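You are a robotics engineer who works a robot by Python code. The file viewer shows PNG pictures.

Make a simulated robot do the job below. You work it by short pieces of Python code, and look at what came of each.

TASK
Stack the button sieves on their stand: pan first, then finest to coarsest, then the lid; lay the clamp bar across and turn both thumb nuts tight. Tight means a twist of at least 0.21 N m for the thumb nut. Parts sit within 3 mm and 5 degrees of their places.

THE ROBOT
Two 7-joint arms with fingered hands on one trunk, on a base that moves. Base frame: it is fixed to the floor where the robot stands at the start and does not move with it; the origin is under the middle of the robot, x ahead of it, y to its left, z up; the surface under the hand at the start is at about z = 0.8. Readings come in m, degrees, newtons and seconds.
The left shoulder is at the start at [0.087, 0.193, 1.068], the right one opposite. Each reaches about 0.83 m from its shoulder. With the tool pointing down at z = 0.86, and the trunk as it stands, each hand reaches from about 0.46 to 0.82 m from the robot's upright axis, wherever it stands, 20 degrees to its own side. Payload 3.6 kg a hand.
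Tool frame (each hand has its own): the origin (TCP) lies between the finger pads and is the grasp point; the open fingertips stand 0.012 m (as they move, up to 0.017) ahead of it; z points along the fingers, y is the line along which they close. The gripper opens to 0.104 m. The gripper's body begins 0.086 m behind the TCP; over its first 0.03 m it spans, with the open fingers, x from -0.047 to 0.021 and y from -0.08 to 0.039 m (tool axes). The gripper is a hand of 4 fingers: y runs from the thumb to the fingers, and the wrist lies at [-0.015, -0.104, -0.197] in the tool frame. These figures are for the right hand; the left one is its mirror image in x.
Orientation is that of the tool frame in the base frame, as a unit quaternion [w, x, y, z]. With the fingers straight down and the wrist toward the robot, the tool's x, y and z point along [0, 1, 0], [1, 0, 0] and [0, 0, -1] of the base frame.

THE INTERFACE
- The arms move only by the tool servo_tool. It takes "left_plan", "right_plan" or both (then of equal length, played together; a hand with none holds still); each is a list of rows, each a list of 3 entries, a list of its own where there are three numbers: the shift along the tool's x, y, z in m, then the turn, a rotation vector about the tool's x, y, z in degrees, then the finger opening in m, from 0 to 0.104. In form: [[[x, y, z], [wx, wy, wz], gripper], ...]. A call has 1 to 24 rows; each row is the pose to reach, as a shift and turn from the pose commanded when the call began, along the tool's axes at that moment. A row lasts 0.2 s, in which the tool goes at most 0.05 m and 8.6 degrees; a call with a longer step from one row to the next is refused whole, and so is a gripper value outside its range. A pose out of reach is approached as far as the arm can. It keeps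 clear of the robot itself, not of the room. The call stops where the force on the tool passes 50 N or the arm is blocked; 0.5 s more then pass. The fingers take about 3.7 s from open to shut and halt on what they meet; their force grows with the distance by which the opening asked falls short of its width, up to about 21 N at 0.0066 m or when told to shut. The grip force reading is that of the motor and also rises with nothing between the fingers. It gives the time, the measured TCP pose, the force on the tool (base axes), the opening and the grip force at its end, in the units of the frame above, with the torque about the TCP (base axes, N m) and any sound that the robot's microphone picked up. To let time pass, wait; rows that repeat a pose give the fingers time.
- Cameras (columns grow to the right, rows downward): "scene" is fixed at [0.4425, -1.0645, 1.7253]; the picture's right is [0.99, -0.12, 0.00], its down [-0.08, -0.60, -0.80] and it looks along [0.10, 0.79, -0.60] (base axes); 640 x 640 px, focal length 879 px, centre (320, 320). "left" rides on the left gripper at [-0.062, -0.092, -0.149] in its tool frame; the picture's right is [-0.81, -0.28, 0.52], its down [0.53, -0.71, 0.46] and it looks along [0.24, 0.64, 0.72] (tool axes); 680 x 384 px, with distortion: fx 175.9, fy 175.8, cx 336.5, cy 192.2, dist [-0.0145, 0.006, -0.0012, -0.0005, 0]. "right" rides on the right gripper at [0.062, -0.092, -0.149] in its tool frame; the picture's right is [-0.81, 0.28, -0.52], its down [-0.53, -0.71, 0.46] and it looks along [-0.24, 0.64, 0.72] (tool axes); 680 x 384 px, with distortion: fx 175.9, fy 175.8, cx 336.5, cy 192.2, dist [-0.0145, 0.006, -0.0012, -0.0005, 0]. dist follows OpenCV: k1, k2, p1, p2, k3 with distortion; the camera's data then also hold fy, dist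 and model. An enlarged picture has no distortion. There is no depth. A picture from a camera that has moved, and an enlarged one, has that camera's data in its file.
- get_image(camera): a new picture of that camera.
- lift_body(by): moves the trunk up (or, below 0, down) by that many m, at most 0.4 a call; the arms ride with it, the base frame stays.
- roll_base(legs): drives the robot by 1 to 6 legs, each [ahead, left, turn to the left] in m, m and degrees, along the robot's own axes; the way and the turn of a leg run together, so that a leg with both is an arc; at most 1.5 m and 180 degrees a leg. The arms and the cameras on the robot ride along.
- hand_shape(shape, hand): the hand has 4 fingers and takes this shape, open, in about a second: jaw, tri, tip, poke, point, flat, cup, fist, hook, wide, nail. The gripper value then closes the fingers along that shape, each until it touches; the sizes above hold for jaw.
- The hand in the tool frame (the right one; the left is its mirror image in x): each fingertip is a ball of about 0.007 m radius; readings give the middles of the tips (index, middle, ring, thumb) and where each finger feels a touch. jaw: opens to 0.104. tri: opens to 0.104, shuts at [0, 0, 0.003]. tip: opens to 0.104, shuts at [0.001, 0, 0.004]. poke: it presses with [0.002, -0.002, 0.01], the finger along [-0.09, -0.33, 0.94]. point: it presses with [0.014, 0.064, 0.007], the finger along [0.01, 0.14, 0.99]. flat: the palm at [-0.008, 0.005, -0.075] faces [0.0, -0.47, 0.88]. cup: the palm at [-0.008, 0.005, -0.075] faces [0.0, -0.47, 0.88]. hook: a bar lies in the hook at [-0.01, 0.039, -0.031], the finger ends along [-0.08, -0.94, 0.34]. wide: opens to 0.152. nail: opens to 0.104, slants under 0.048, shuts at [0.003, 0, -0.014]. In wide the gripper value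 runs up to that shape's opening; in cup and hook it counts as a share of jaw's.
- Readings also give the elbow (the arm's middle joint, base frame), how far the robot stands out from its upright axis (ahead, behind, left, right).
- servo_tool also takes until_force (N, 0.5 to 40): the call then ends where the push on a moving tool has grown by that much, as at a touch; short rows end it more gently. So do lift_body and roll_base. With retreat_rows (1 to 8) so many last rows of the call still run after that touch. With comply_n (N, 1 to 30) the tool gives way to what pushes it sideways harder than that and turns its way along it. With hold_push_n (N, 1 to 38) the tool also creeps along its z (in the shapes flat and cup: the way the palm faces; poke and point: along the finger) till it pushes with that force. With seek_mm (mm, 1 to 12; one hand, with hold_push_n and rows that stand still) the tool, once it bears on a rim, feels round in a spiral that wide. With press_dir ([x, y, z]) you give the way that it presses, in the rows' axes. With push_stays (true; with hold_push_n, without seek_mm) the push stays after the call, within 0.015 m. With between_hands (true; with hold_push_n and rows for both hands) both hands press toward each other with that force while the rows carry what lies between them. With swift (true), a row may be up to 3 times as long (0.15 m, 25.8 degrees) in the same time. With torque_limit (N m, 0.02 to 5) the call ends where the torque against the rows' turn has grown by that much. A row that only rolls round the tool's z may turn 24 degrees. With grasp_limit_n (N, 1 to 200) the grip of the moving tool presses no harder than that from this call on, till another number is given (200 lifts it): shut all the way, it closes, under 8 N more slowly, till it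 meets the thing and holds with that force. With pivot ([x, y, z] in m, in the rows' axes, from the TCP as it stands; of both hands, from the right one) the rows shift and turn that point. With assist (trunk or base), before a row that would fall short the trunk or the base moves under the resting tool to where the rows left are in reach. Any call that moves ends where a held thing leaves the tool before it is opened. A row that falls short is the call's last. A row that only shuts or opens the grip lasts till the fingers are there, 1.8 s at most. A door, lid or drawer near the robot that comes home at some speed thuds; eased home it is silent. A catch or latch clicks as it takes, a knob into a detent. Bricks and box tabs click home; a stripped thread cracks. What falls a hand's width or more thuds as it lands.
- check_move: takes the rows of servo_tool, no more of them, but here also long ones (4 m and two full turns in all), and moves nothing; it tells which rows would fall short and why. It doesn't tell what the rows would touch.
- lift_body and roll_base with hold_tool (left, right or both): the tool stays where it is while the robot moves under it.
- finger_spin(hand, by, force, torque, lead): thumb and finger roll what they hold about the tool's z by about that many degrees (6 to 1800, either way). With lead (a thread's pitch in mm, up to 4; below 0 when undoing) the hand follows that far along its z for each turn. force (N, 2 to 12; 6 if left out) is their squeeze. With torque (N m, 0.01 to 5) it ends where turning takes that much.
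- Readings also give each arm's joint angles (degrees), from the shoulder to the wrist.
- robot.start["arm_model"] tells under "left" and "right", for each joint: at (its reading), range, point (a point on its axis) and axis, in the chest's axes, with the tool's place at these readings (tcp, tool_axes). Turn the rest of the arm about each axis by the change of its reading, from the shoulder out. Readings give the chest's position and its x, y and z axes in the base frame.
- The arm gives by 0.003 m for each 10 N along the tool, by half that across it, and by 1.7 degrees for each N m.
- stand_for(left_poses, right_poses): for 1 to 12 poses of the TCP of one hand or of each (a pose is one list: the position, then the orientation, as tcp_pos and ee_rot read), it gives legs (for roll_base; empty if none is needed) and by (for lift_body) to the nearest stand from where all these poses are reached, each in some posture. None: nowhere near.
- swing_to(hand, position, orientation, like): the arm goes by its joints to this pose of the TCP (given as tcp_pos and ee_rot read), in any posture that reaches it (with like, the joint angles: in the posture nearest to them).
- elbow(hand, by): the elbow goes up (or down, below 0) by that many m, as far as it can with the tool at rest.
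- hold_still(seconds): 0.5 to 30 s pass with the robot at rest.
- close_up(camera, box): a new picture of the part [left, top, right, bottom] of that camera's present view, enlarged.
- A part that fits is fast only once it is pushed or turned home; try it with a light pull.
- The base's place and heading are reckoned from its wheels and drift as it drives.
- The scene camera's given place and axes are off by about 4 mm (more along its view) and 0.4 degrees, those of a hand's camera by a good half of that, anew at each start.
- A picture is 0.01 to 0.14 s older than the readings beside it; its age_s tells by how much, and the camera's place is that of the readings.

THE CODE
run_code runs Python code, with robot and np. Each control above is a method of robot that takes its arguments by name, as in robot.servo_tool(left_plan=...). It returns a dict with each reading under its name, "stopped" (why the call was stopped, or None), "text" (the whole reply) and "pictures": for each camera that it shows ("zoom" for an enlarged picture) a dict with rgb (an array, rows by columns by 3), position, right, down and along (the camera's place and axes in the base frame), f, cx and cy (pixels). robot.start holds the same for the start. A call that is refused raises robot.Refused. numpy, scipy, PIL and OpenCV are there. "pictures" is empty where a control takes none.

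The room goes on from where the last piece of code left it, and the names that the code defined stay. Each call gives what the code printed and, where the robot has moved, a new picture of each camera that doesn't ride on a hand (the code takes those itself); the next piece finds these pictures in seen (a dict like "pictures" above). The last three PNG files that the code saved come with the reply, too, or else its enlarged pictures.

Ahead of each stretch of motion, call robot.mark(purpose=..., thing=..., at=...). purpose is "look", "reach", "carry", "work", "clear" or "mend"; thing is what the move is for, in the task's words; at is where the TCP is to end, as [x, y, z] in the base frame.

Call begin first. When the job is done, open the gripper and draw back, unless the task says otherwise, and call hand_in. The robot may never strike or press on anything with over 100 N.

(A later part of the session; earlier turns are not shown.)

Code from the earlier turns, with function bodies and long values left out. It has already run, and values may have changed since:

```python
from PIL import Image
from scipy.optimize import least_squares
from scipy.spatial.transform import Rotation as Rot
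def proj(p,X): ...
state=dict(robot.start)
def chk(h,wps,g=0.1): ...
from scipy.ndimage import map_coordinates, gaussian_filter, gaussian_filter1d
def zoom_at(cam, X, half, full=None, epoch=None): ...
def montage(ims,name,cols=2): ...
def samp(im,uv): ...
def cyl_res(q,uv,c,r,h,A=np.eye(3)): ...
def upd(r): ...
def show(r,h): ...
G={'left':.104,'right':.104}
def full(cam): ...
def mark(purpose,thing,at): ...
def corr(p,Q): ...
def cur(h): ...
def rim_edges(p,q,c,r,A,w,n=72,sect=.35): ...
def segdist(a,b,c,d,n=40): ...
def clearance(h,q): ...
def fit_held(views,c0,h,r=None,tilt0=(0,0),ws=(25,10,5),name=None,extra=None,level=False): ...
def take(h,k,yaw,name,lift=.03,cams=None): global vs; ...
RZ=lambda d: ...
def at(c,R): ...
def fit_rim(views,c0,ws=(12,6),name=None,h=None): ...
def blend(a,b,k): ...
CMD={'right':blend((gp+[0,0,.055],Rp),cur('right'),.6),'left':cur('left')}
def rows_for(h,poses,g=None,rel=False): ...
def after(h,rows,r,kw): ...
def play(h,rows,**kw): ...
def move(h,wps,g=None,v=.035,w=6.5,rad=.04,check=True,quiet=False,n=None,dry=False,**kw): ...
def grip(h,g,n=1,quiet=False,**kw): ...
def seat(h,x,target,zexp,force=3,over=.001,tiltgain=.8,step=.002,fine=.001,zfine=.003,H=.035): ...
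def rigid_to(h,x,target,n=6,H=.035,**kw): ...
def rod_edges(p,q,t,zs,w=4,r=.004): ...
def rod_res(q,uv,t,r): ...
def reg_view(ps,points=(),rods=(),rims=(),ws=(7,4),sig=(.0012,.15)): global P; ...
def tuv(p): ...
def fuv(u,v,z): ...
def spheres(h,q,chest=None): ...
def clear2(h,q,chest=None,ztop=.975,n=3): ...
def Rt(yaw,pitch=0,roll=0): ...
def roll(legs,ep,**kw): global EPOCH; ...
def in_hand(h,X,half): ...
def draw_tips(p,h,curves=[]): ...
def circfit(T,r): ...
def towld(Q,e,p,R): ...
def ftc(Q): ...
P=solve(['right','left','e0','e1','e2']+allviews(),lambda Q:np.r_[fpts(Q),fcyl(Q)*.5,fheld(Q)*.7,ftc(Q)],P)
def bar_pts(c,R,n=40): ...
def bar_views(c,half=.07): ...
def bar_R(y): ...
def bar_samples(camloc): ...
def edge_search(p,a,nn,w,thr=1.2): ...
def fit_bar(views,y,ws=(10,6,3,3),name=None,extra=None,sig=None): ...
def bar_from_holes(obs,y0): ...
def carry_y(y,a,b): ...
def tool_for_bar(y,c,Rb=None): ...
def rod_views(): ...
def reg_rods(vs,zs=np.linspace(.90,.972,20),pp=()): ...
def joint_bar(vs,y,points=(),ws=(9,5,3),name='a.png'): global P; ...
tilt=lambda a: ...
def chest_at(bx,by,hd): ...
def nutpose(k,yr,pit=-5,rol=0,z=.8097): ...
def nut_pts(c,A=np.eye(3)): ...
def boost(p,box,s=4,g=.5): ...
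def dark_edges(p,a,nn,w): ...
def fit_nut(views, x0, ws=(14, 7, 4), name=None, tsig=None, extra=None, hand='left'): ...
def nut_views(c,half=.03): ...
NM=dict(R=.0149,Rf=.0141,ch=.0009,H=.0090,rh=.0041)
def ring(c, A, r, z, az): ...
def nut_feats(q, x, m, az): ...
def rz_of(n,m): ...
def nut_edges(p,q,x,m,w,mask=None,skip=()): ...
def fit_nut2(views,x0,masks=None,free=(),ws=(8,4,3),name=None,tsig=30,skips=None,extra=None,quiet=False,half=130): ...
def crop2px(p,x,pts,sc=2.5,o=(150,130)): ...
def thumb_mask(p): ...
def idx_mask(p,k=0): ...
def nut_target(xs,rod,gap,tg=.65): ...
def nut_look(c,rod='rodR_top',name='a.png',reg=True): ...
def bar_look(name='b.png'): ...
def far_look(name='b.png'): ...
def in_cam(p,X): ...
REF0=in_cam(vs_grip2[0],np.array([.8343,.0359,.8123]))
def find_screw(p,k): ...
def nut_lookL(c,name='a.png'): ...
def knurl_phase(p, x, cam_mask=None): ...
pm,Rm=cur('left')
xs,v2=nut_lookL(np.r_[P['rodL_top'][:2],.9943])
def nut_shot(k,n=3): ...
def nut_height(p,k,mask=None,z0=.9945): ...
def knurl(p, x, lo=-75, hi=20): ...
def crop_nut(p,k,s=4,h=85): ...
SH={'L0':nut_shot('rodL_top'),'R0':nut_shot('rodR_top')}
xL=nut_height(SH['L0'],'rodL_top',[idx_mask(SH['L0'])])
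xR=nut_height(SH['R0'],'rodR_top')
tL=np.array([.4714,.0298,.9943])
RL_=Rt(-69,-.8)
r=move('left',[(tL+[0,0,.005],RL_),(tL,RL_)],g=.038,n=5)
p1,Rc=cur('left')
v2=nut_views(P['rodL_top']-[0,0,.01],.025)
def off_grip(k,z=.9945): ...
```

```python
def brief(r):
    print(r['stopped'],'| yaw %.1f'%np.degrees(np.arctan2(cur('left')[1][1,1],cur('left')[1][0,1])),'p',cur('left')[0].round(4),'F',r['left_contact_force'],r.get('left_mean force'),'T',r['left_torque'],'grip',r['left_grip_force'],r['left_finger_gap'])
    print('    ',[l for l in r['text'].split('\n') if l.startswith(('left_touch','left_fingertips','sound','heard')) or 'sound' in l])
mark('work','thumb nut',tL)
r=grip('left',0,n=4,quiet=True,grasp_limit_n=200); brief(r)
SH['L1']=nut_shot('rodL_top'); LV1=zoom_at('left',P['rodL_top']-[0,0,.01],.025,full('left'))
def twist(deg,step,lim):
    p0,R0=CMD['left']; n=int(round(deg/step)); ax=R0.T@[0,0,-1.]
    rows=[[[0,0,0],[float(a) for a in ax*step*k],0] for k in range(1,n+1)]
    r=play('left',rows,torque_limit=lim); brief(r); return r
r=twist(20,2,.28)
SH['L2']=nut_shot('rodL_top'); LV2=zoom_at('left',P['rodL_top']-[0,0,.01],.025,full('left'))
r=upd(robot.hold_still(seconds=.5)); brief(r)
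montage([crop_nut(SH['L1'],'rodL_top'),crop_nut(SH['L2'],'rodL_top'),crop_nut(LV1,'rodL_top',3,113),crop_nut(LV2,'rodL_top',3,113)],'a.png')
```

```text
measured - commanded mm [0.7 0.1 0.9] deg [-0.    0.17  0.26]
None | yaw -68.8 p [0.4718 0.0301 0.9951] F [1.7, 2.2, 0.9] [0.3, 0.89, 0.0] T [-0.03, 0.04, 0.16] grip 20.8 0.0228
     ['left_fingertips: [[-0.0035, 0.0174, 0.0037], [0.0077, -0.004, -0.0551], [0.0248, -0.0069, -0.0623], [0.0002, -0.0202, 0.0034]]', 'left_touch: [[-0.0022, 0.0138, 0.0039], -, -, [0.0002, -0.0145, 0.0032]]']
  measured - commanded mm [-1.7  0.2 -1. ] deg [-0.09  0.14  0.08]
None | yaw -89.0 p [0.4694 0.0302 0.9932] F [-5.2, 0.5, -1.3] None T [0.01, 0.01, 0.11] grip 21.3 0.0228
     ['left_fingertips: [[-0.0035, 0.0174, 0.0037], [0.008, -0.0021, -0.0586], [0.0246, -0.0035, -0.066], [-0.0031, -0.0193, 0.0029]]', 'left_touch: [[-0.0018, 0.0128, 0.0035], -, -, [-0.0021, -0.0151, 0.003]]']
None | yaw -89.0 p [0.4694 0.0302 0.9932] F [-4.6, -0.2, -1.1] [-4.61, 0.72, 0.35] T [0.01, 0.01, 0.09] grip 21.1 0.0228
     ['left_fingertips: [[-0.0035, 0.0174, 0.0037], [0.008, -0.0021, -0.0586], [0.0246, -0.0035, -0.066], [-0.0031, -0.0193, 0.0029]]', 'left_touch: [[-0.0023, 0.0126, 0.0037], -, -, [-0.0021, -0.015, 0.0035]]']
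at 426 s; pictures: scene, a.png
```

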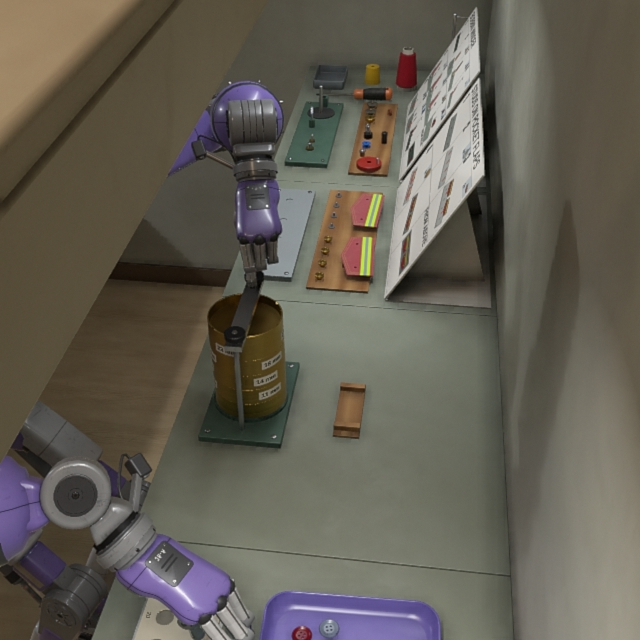

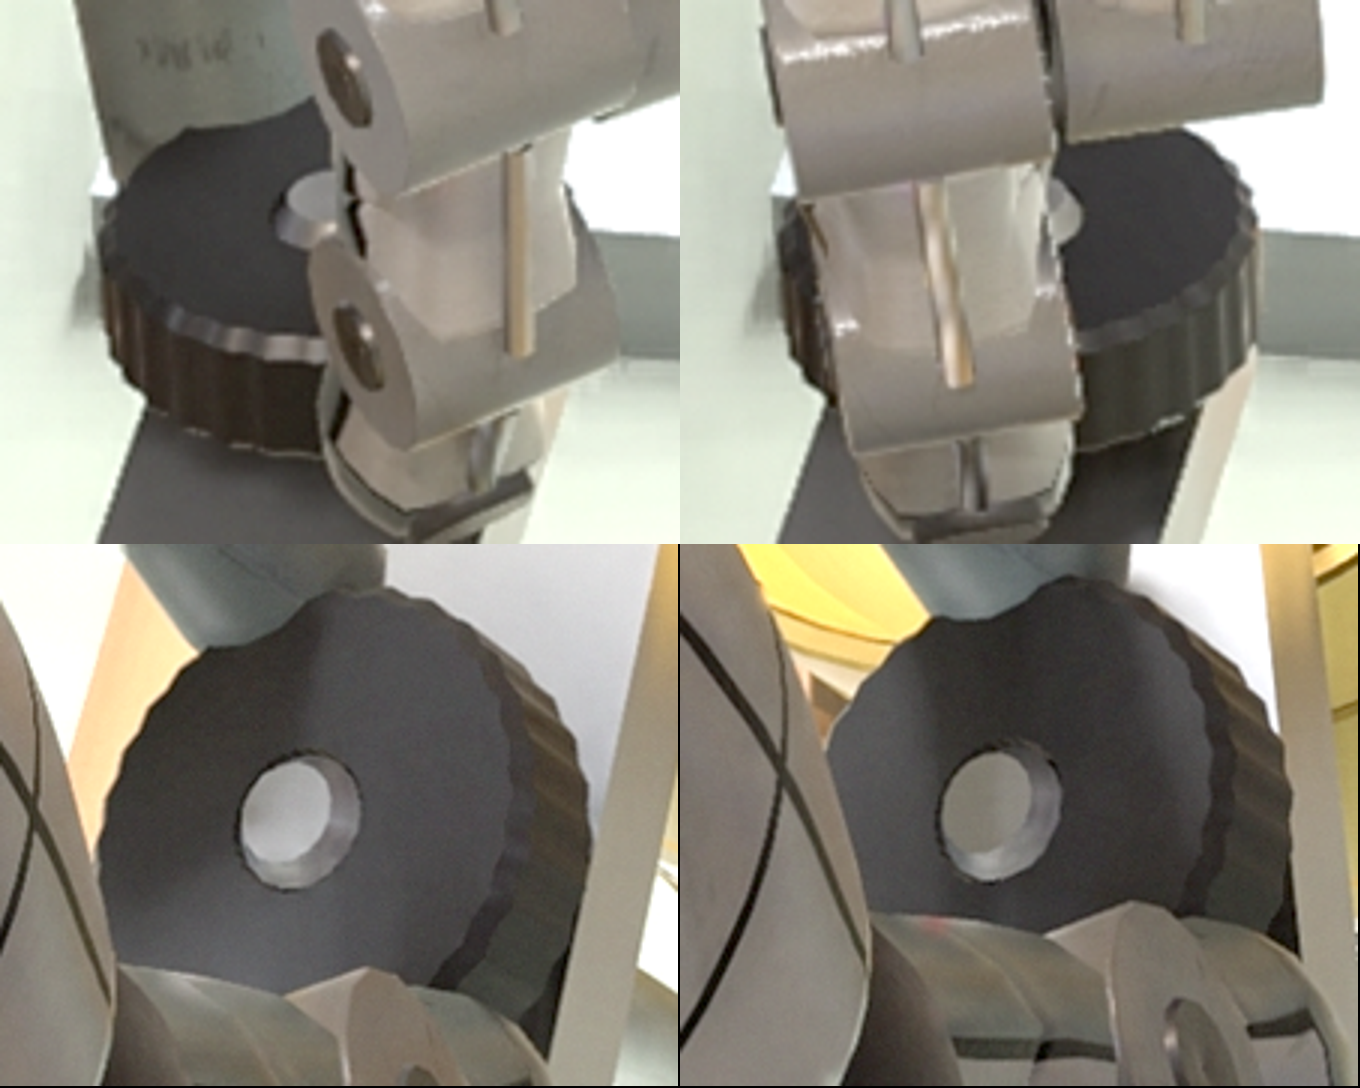

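```python
def polar(p,k,z=.9945,fit=True):
    q=corr(p,P); x=np.r_[P[k][:2],z,0,0]
    if fit and p['cam']!='scene':
        x,_,_=fit_nut2([p],x,None,tsig=.2,skips=[('hole',)],ws=(10,5,3),quiet=True)
    az=np.radians(np.arange(0,360,.25)); rs=np.linspace(.0115,.0175,120)
    U=np.stack([proj(q,ring(x[:3],np.eye(3),r,0,az)) for r in rs],0)
    a=p.get('f32',p['rgb'].astype(float))
    return np.stack([samp(a[...,c],U) for c in range(3)],-1)
def strip(ims,name):
    M=np.vstack([np.vstack([np.clip((a/110.)**.7*255,0,255),np.full((4,a.shape[1],3),255.)]) for a in ims]).astype(np.uint8); M[::6,::120]=[255,0,0]
    Image.fromarray(M).save(name)
PO={k:polar(p,'rodL_top') for k,p in [('LV1',LV1),('LV2',LV2),('L0',SH['L0']),('L1',SH['L1']),('L2',SH['L2'])]}
strip(list(PO.values()),'a.png')
```

```text
at 426 s; pictures: a.png
```

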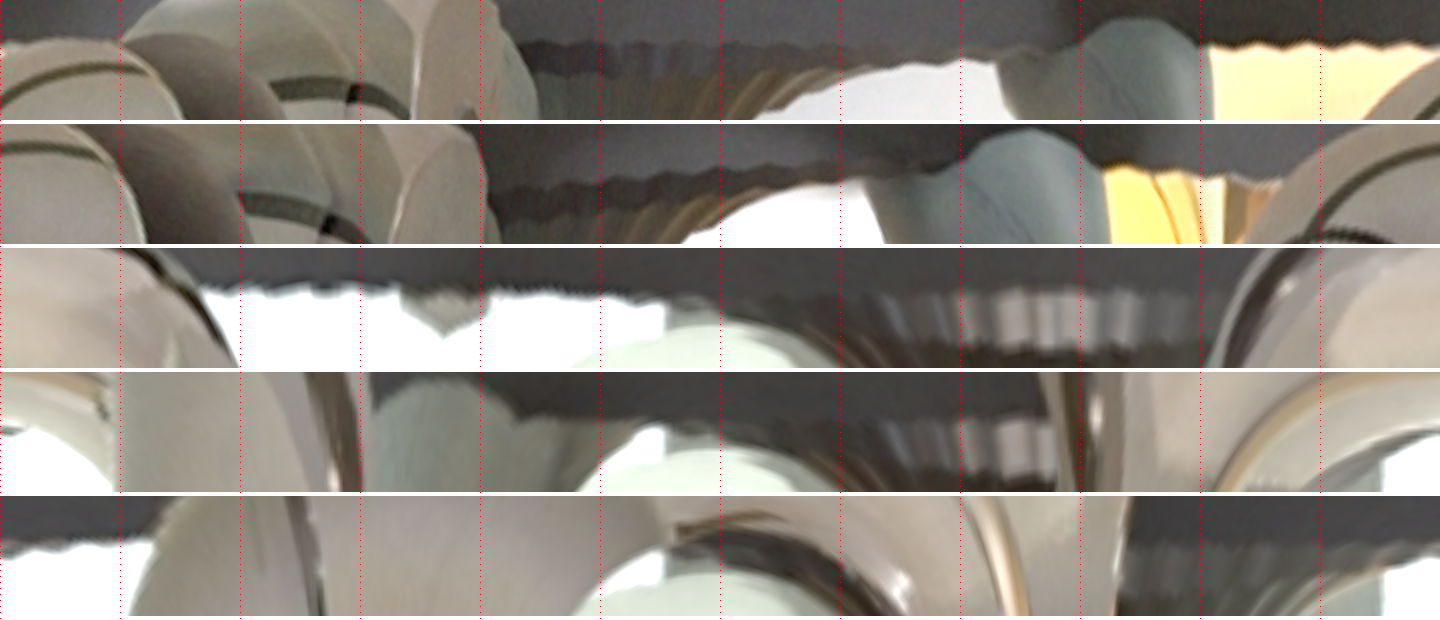

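```python
def crop2(p,k,box,s=9,gain=60.):
    u,v=proj(corr(p,P),P[k]-[0,0,.006])[0]; a=np.clip((p['f32']/gain)**.8*255,0,255).astype(np.uint8)
    return Image.fromarray(a).crop((int(u+box[0]),int(v+box[1]),int(u+box[2]),int(v+box[3]))).resize(((box[2]-box[0])*s,(box[3]-box[1])*s),Image.BICUBIC)
montage([crop2(SH[k],'rodL_top',(-68,-30,-28,50)) for k in('L0','L1','L2')],'a.png',3)
montage([crop2(SH[k],'rodL_top',(0,-30,60,55),gain=80.) for k in('L0','L2')],'b.png',2)
```

```text
at 426 s; pictures: a.png, b.png
```

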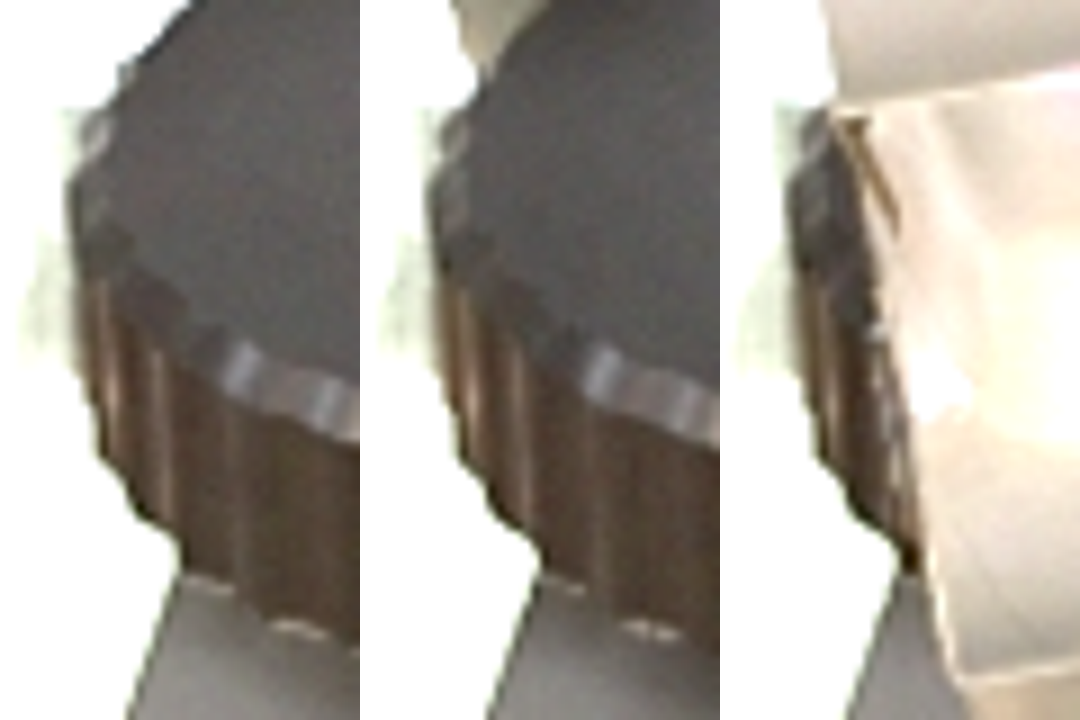

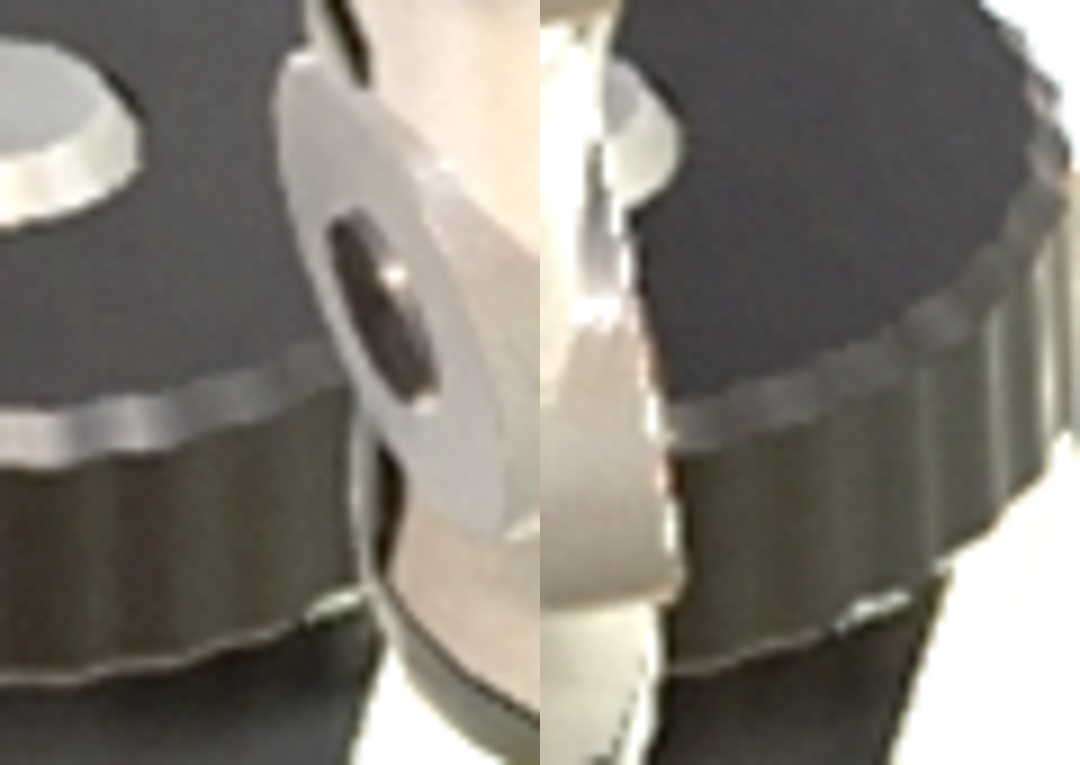

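```python
def twist(deg,step,lim,sh=(0,0,0)):
    p0,R0=CMD['left']; n=int(round(deg/step)); ax=R0.T@[0,0,-1.]; s=R0.T@np.array(sh,float)
    rows=[[[float(a) for a in s*min(1,k/min(n,4))],[float(a) for a in ax*step*k],0] for k in range(1,n+1)]
    r=play('left',rows,torque_limit=lim); brief(r); return r
r=twist(6,2,.2,(.0018,-.0003,.0003))
SH['L3']=nut_shot('rodL_top'); LV3=zoom_at('left',P['rodL_top']-[0,0,.01],.025,full('left'))
montage([crop2(SH[k],'rodL_top',(10,-50,70,55),s=8,gain=80.) for k in('L2','L3')],'b.png',2)
montage([crop_nut(LV2,'rodL_top',3,113),crop_nut(LV3,'rodL_top',3,113)],'a.png')
```

```text
measured - commanded mm [-2.8  1.6 -0.6] deg [0.03 0.21 0.12]
None | yaw -94.9 p [0.4701 0.0313 0.9939] F [-5.6, 1.8, -0.4] None T [0.01, 0.02, 0.13] grip 20.6 0.0228
     ['left_fingertips: [[-0.0035, 0.0174, 0.0037], [0.008, -0.0021, -0.0586], [0.0246, -0.0035, -0.066], [-0.0051, -0.0192, 0.0032]]', 'left_touch: [[-0.0021, 0.0125, 0.0041], -, -, [-0.0037, -0.0152, 0.0027]]']
at 427 s; pictures: scene, b.png, a.png
```

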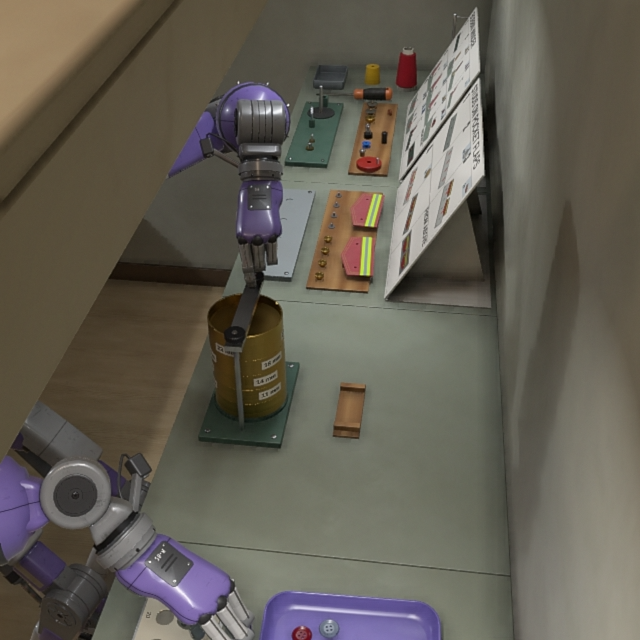

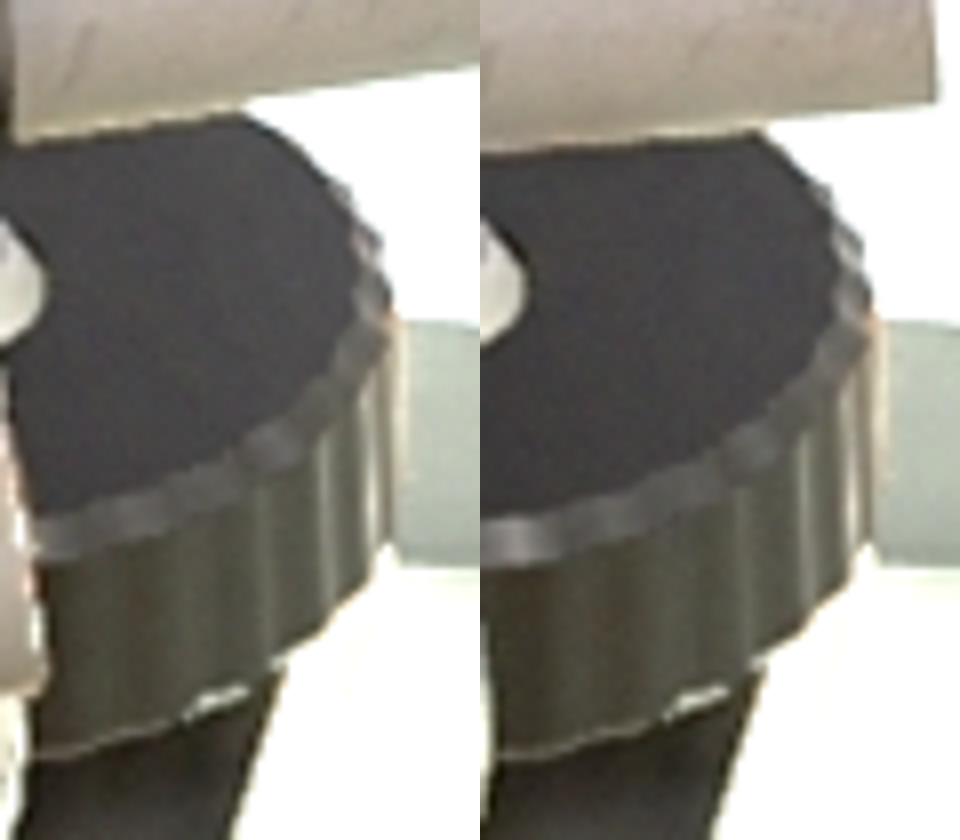

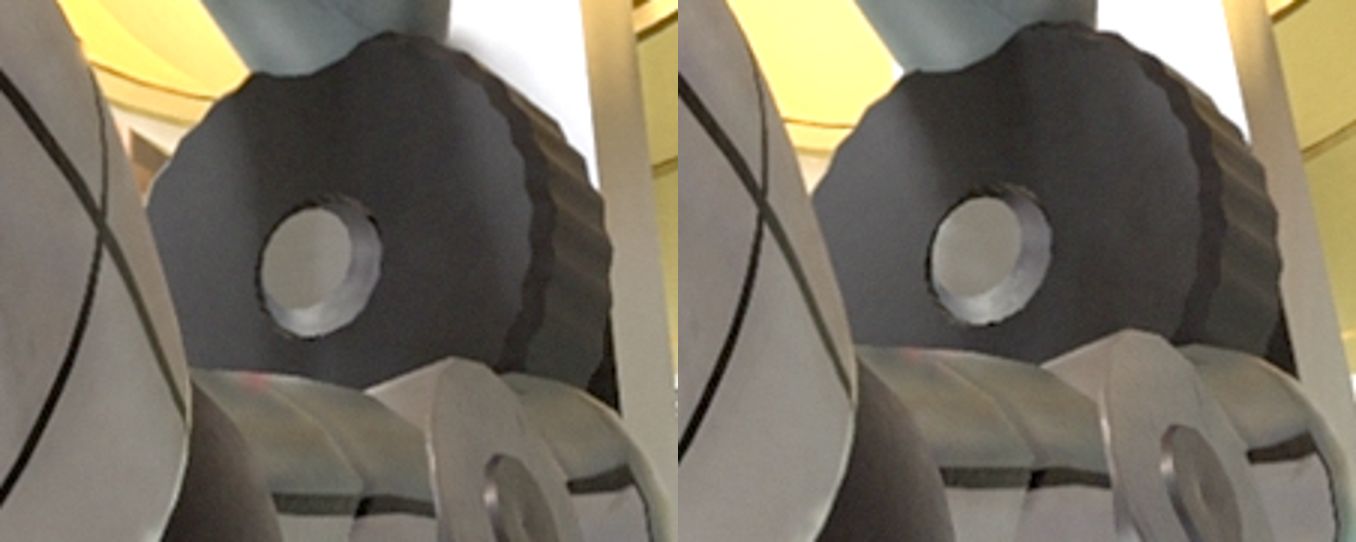

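```python
def twist_about(deg,step,lim,piv,dz=0):
    p0,R0=CMD['left']; n=int(round(deg/step)); ax=R0.T@[0,0,-1.]; piv=np.array(piv,float); rows=[]
    for k in range(1,n+1):
        Rk=Rot.from_rotvec(ax*step*k,degrees=True).as_matrix()
        rows.append([[float(a) for a in piv-Rk@piv-ax*dz*k/n],[float(a) for a in ax*step*k],0])
    r=play('left',rows,torque_limit=lim); brief(r)
    p1=cur('left')[0]; k=min(('rodL_top','rodR_top'),key=lambda k:np.linalg.norm(P[k]-p1))
    print('     twist about the rod %.3f'%(r['left_torque'][2]+np.cross(p1-P[k],r['left_contact_force'])[2])); return r
r=twist_about(10,2,.18,(0,.012,0),.0003)
SH['L4']=nut_shot('rodL_top'); LV4=zoom_at('left',P['rodL_top']-[0,0,.01],.025,full('left'))
montage([crop2(SH[k],'rodL_top',(10,-50,70,55),s=8,gain=80.) for k in('L3','L4')],'b.png',2)
montage([crop_nut(LV3,'rodL_top',3,113),crop_nut(LV4,'rodL_top',3,113)],'a.png')
```

```text
measured - commanded mm [-3.9  1.4 -0.6] deg [0.24 0.15 0.18]
None | yaw -104.8 p [0.4701 0.0313 0.994 ] F [-12.7, 1.7, 0.1] None T [0.04, 0.04, 0.19] grip 20.8 0.0214
     ['left_fingertips: [[0.0001, 0.0162, 0.0033], [0.008, -0.0021, -0.0586], [0.0246, -0.0035, -0.066], [-0.0067, -0.019, 0.0034]]', 'left_touch: [[-0.0005, 0.013, 0.0034], -, -, [-0.0053, -0.0152, 0.0023]]']
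     twist about the rod 0.208
at 428 s; pictures: scene, b.png, a.png
```

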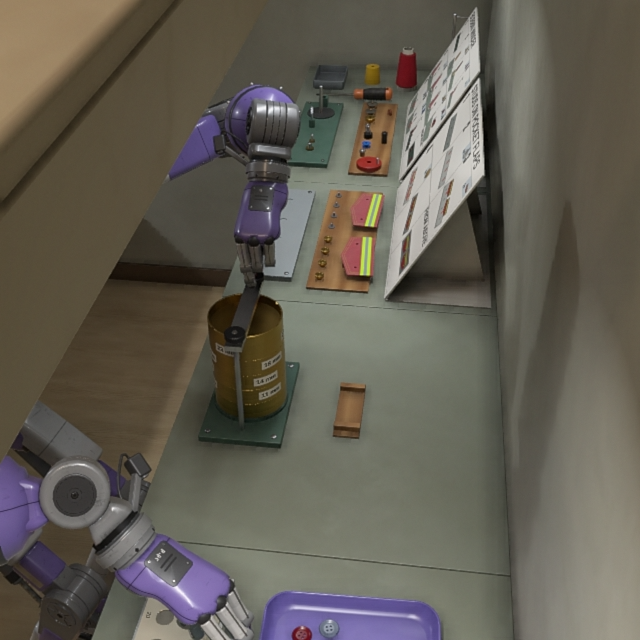

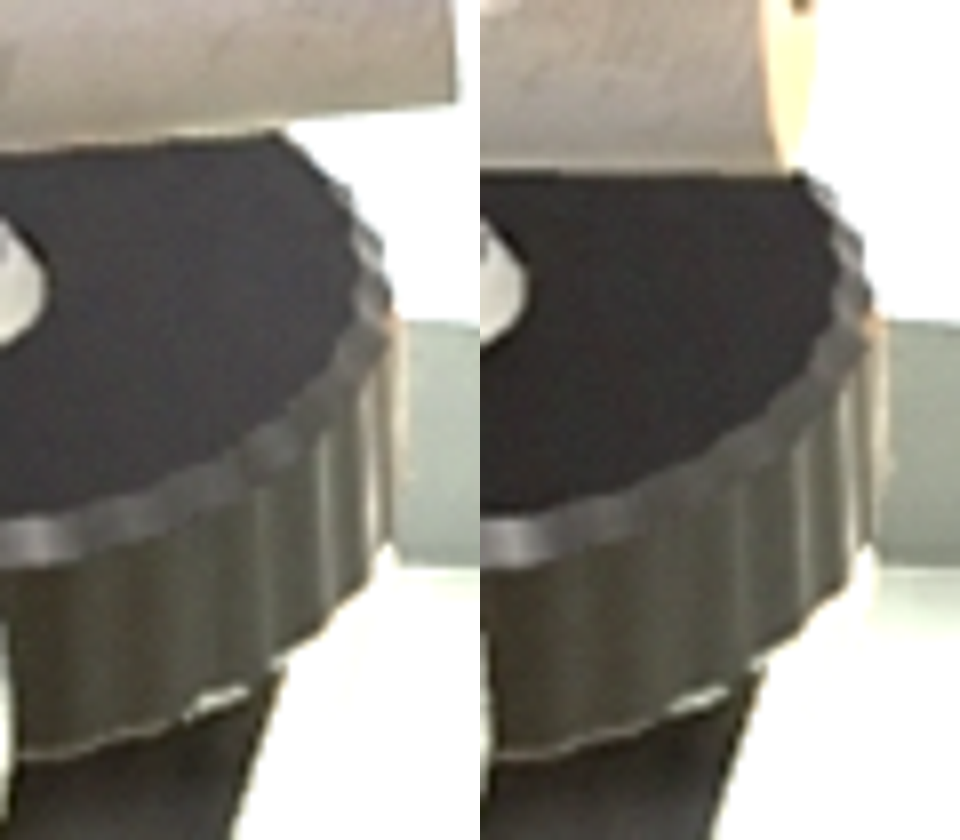

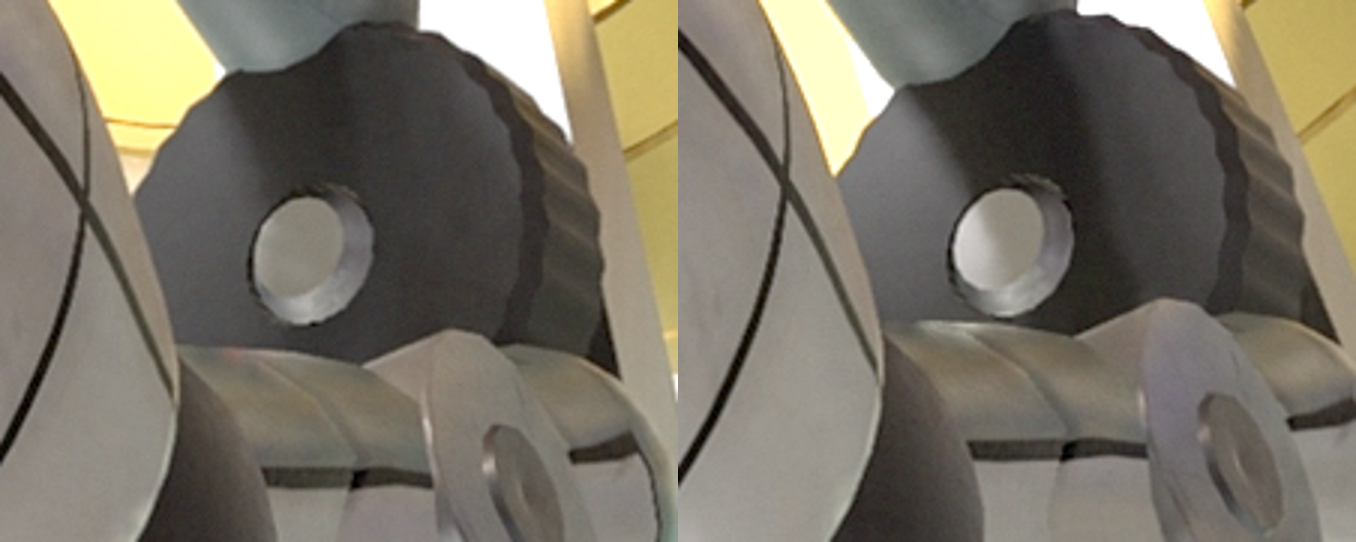

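```python
r=twist_about(8,2,.14,(0,.009,0),0)
SH['L5']=nut_shot('rodL_top'); LV5=zoom_at('left',P['rodL_top']-[0,0,.01],.025,full('left'))
r=upd(robot.hold_still(seconds=.5)); brief(r)
montage([crop2(SH[k],'rodL_top',(10,-50,70,55),s=8,gain=80.) for k in('L4','L5')],'b.png',2)
montage([crop_nut(LV4,'rodL_top',3,113),crop_nut(LV5,'rodL_top',3,113)],'a.png')
```

```text
measured - commanded mm [-3.5  1.7 -0.5] deg [0.25 0.61 0.58]
None | yaw -112.3 p [0.4703 0.0317 0.9939] F [-14.1, 5.7, 0.2] None T [0.02, 0.04, 0.34] grip 21.4 0.0222
     ['left_fingertips: [[-0.0023, 0.0171, 0.0037], [0.008, -0.0021, -0.0586], [0.0246, -0.0035, -0.066], [-0.0058, -0.0203, 0.0032]]', 'left_touch: [[-0.0022, 0.0135, 0.0042], -, -, [-0.0038, -0.0151, 0.0029]]']
     twist about the rod 0.363
None | yaw -112.5 p [0.4703 0.0317 0.9939] F [-14.9, 5.3, 0.4] [-14.61, 5.23, 0.49] T [0.02, 0.03, 0.34] grip 20.3 0.0222
     ['left_fingertips: [[-0.0023, 0.0171, 0.0037], [0.008, -0.0021, -0.0586], [0.0246, -0.0035, -0.066], [-0.0058, -0.0203, 0.0032]]', 'left_touch: [[-0.0014, 0.0137, 0.0043], -, -, [-0.004, -0.0148, 0.0036]]']
at 430 s; pictures: scene, b.png, a.png
```

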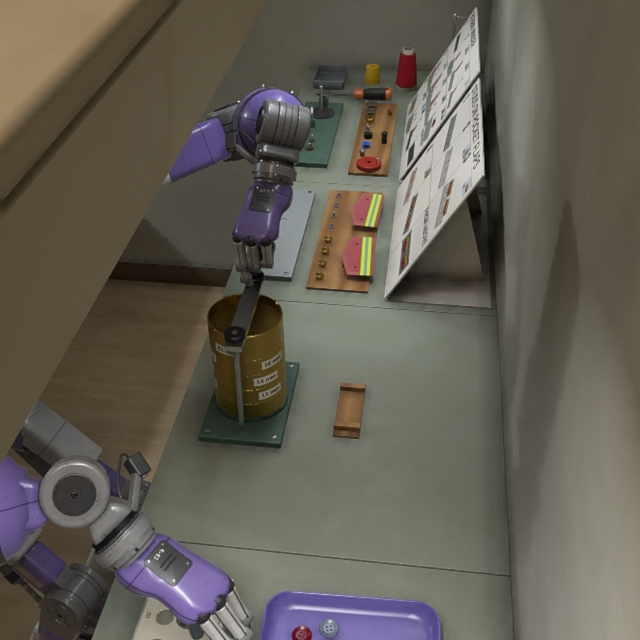

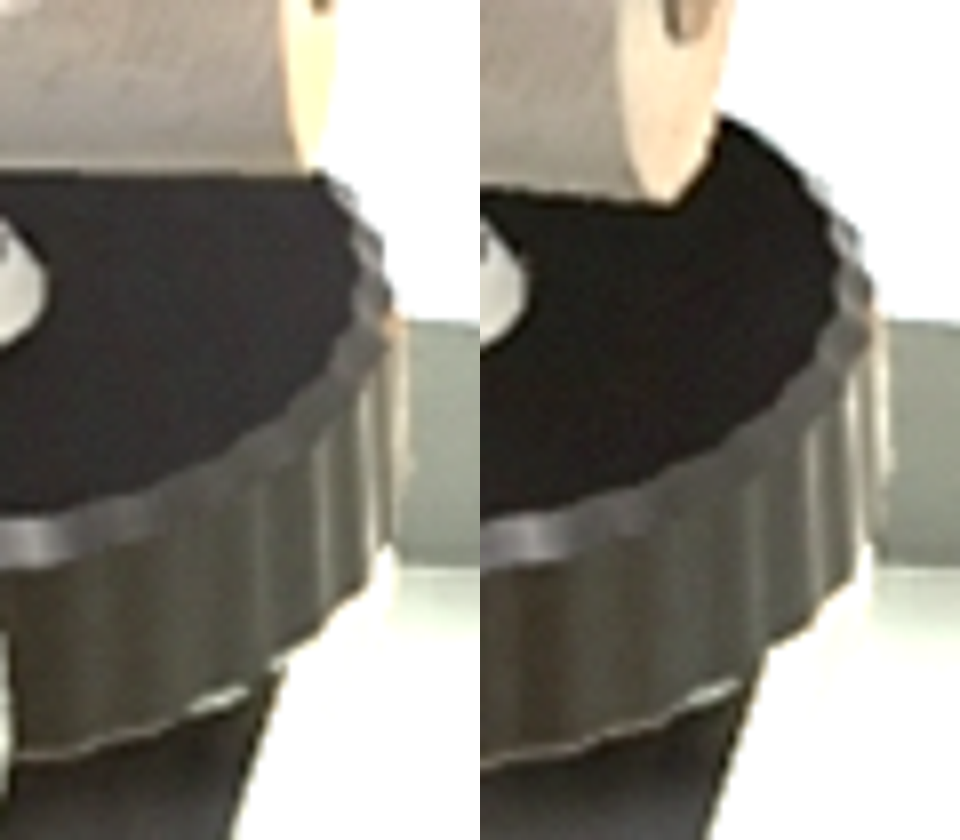

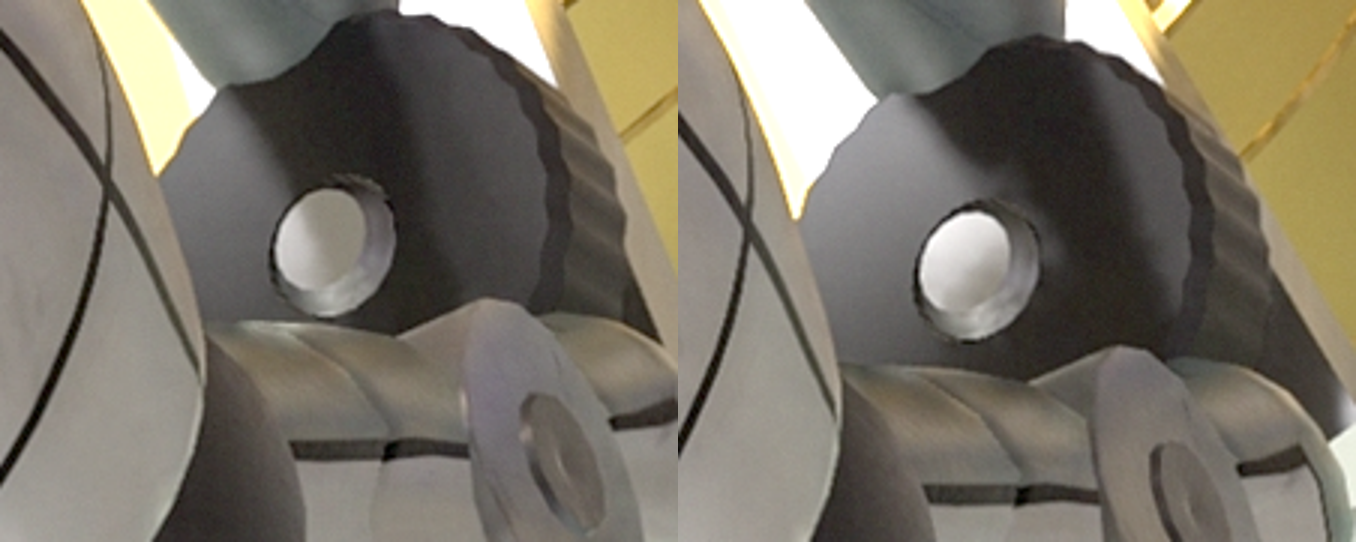

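```python
pm,Rm=cur('left')
mark('clear','thumb nut',pm+[0,0,.03])
pc,Rc_=CMD['left']; ctr=np.array([.4712,.0302,.9945])
rows=rows_for('left',[(pc*.6+ctr*.4,Rc_),(ctr,Rc_),(ctr,Rc_),(ctr,Rc_),(ctr+[0,0,.004],Rc_),(ctr+[0,0,.013],Rc_),(ctr+[0,0,.022],Rc_)],g=.042)
RR_=Rt(8,0); nutR=np.r_[P['rodR_top'][:2],.9946]; tR=nutR-RR_@[-.0025,-.0006,0]
print(chk('left',[(ctr+[0,0,.03],Rc_),(tR+[0,0.03,.04],Rt(-50,0)),(tR+[0,0,.03],RR_),(tR,RR_),(tR,Rt(-30,0)),(tR,Rt(-70,0))],.04))
r=play('left',rows); brief(r)
SH['L6']=nut_shot('rodL_top'); SH['R1']=nut_shot('rodR_top')
wps=[(ctr+[-.008,-.035,.036],Rt(-92,0)),(tR+[0.005,0.02,.038],Rt(-45,0)),(tR+[0,0,.026],Rt(0,0)),(tR+[0,0,.012],RR_)]
move('left',wps,g=.042,w=7.6,dry=True)
montage([crop2(SH[k],'rodL_top',(10,-50,70,55),s=8,gain=80.) for k in('L5','L6')],'b.png',2)
montage([crop_nut(SH['R0'],'rodR_top'),crop_nut(SH['R1'],'rodR_top')],'a.png')
```

```text
every row is in reach
left fingertips at the last pose, as now bent (base frame): [[0.446, -0.125, 0.992], [0.448, -0.104, 1.055], [0.463, -0.096, 1.062], [0.43, -0.093, 0.992]]
  measured - commanded mm [ 3.9 -2.7  1.2] deg [-0.05 -0.04 -0.32]
None | yaw -113.0 p [0.4751 0.0275 1.0177] F [-0.3, 0.0, -0.4] None T [0.0, -0.03, -0.01] grip 0.1 0.0432
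     ['left_fingertips: [[0.0009, 0.0287, 0.0043], [0.0072, -0.0035, -0.0469], [0.0248, -0.0068, -0.056], [0.0001, -0.0286, 0.0033]]']
18 every row is in reach
at 434 s; pictures: scene, b.png, a.png
```

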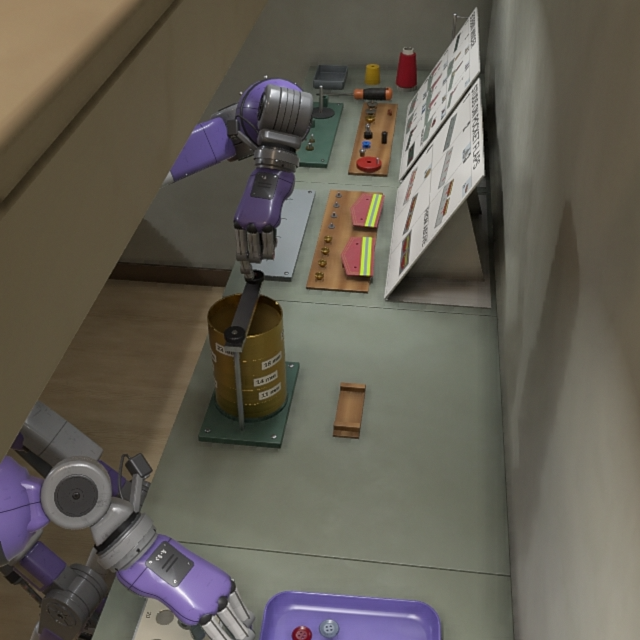

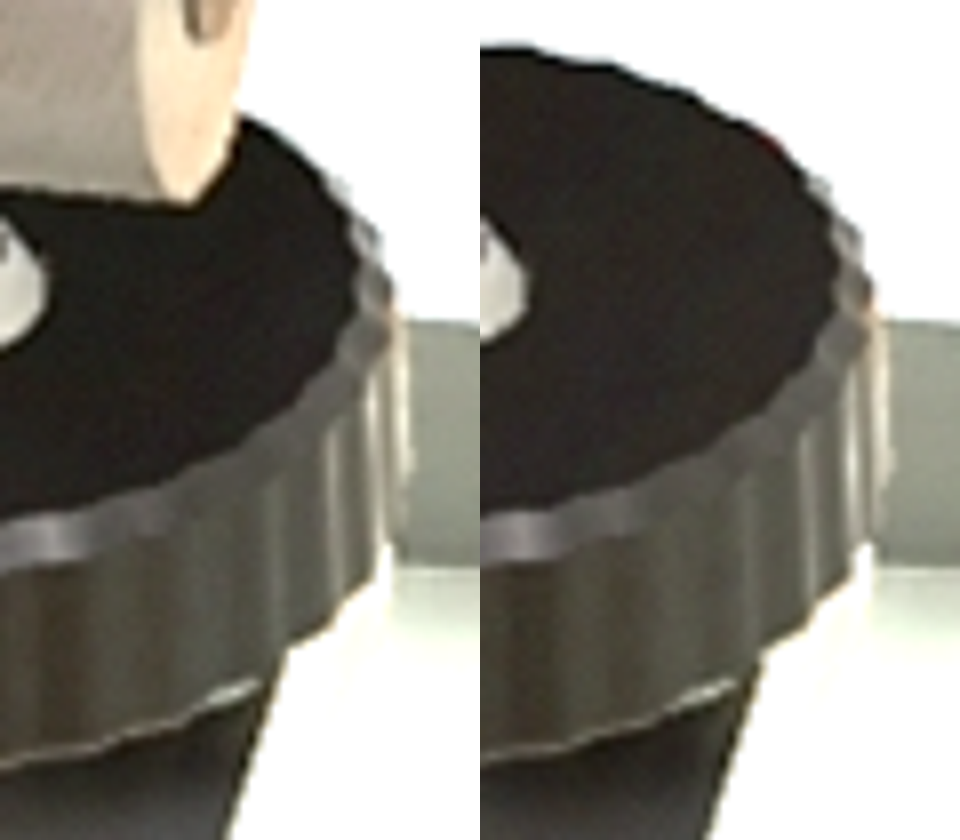

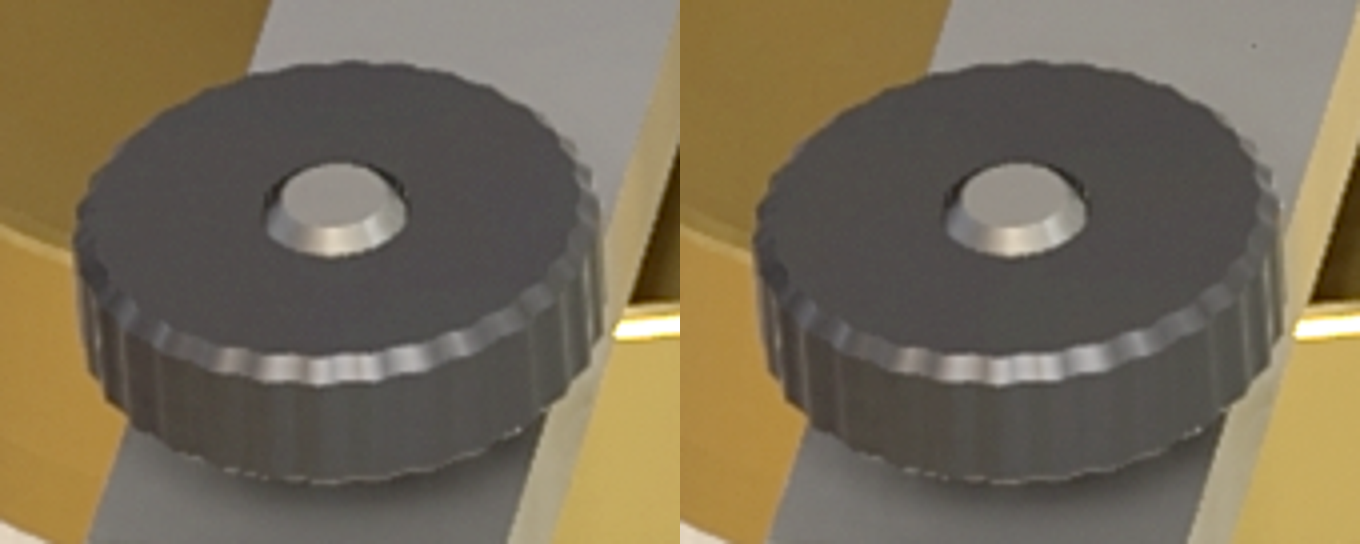

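```python
CMD['left']=cur('left')
def edge_pos(p,k,name,azs,z=.9946):
    q=corr(p,P); r_,z_=rz_of(name,NM); az=np.radians(azs); c=np.r_[P[k][:2],z]
    a=proj(q,ring(c,np.eye(3),r_,z_,az)); s=np.arange(-5,5.01,.1); U=a[:,None]+s[None,:,None]*np.array([0,1.])
    L=samp(p['f32'].mean(2),U); lo=L[:,:8].mean(1); hi=L[:,-8:].mean(1)
    return 5-((L-lo[:,None])/(hi-lo)[:,None]).mean(1)*10, abs(hi-lo)
q=corr(SH['L0'],P); ppm=(proj(q,P['rodL_top']-[0,0,.001])-proj(q,P['rodL_top']))[0,1]; print('px per mm',ppm)
for nm,rg in [('topfar',(58,95)),('topfar',(125,150)),('topfar',(25,45)),('bot',(200,222)),('bot',(318,336))]:
    print(nm,rg,{k:(round(float(np.median(edge_pos(SH[k],'rodL_top',nm,np.arange(*rg,.5))[0]-edge_pos(SH['L6'],'rodL_top',nm,np.arange(*rg,.5))[0]))/ppm,3),int(np.median(edge_pos(SH[k],'rodL_top',nm,np.arange(*rg,.5))[1]))) for k in['L0','L1','L2','L3','L4','L5','L6']})
D=dict(SH['L6']); D['f32']=np.clip(40+(SH['L6']['f32']-SH['L0']['f32']),0,255)
montage([crop2(x,'rodL_top',(-70,-55,70,55),s=5,gain=g) for x,g in((SH['L0'],130.),(SH['L6'],130.),(D,90.))],'a.png',2)
```

```text
px per mm 3.3296024468402265
topfar (58, 95) {'L0': (np.float64(-0.042), 124), 'L1': (np.float64(0.111), 6), 'L2': (np.float64(0.036), 7), 'L3': (np.float64(-0.076), 8), 'L4': (np.float64(0.597), 2), 'L5': (np.float64(-0.883), 1), 'L6': (np.float64(0.0), 115)}
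topfar (125, 150) {'L0': (np.float64(0.006), 126), 'L1': (np.float64(0.03), 24), 'L2': (np.float64(0.259), 10), 'L3': (np.float64(0.24), 8), 'L4': (np.float64(0.794), 7), 'L5': (np.float64(0.719), 21), 'L6': (np.float64(0.0), 3)}
topfar (25, 45) {'L0': (np.float64(0.106), 12), 'L1': (np.float64(0.557), 5), 'L2': (np.float64(0.897), 26), 'L3': (np.float64(0.954), 25), 'L4': (np.float64(0.207), 6), 'L5': (np.float64(0.185), 120), 'L6': (np.float64(0.0), 117)}
bot (200, 222) {'L0': (np.float64(-0.032), 11), 'L1': (np.float64(0.117), 6), 'L2': (np.float64(0.083), 12), 'L3': (np.float64(0.35), 8), 'L4': (np.float64(0.209), 8), 'L5': (np.float64(2.12), 5), 'L6': (np.float64(0.0), 12)}
bot (318, 336) {'L0': (np.float64(-0.642), 1), 'L1': (np.float64(0.675), 44), 'L2': (np.float64(0.112), 66), 'L3': (np.float64(0.135), 66), 'L4': (np.float64(0.143), 67), 'L5': (np.float64(0.065), 65), 'L6': (np.float64(0.0), 65)}
at 434 s; pictures: a.png
```

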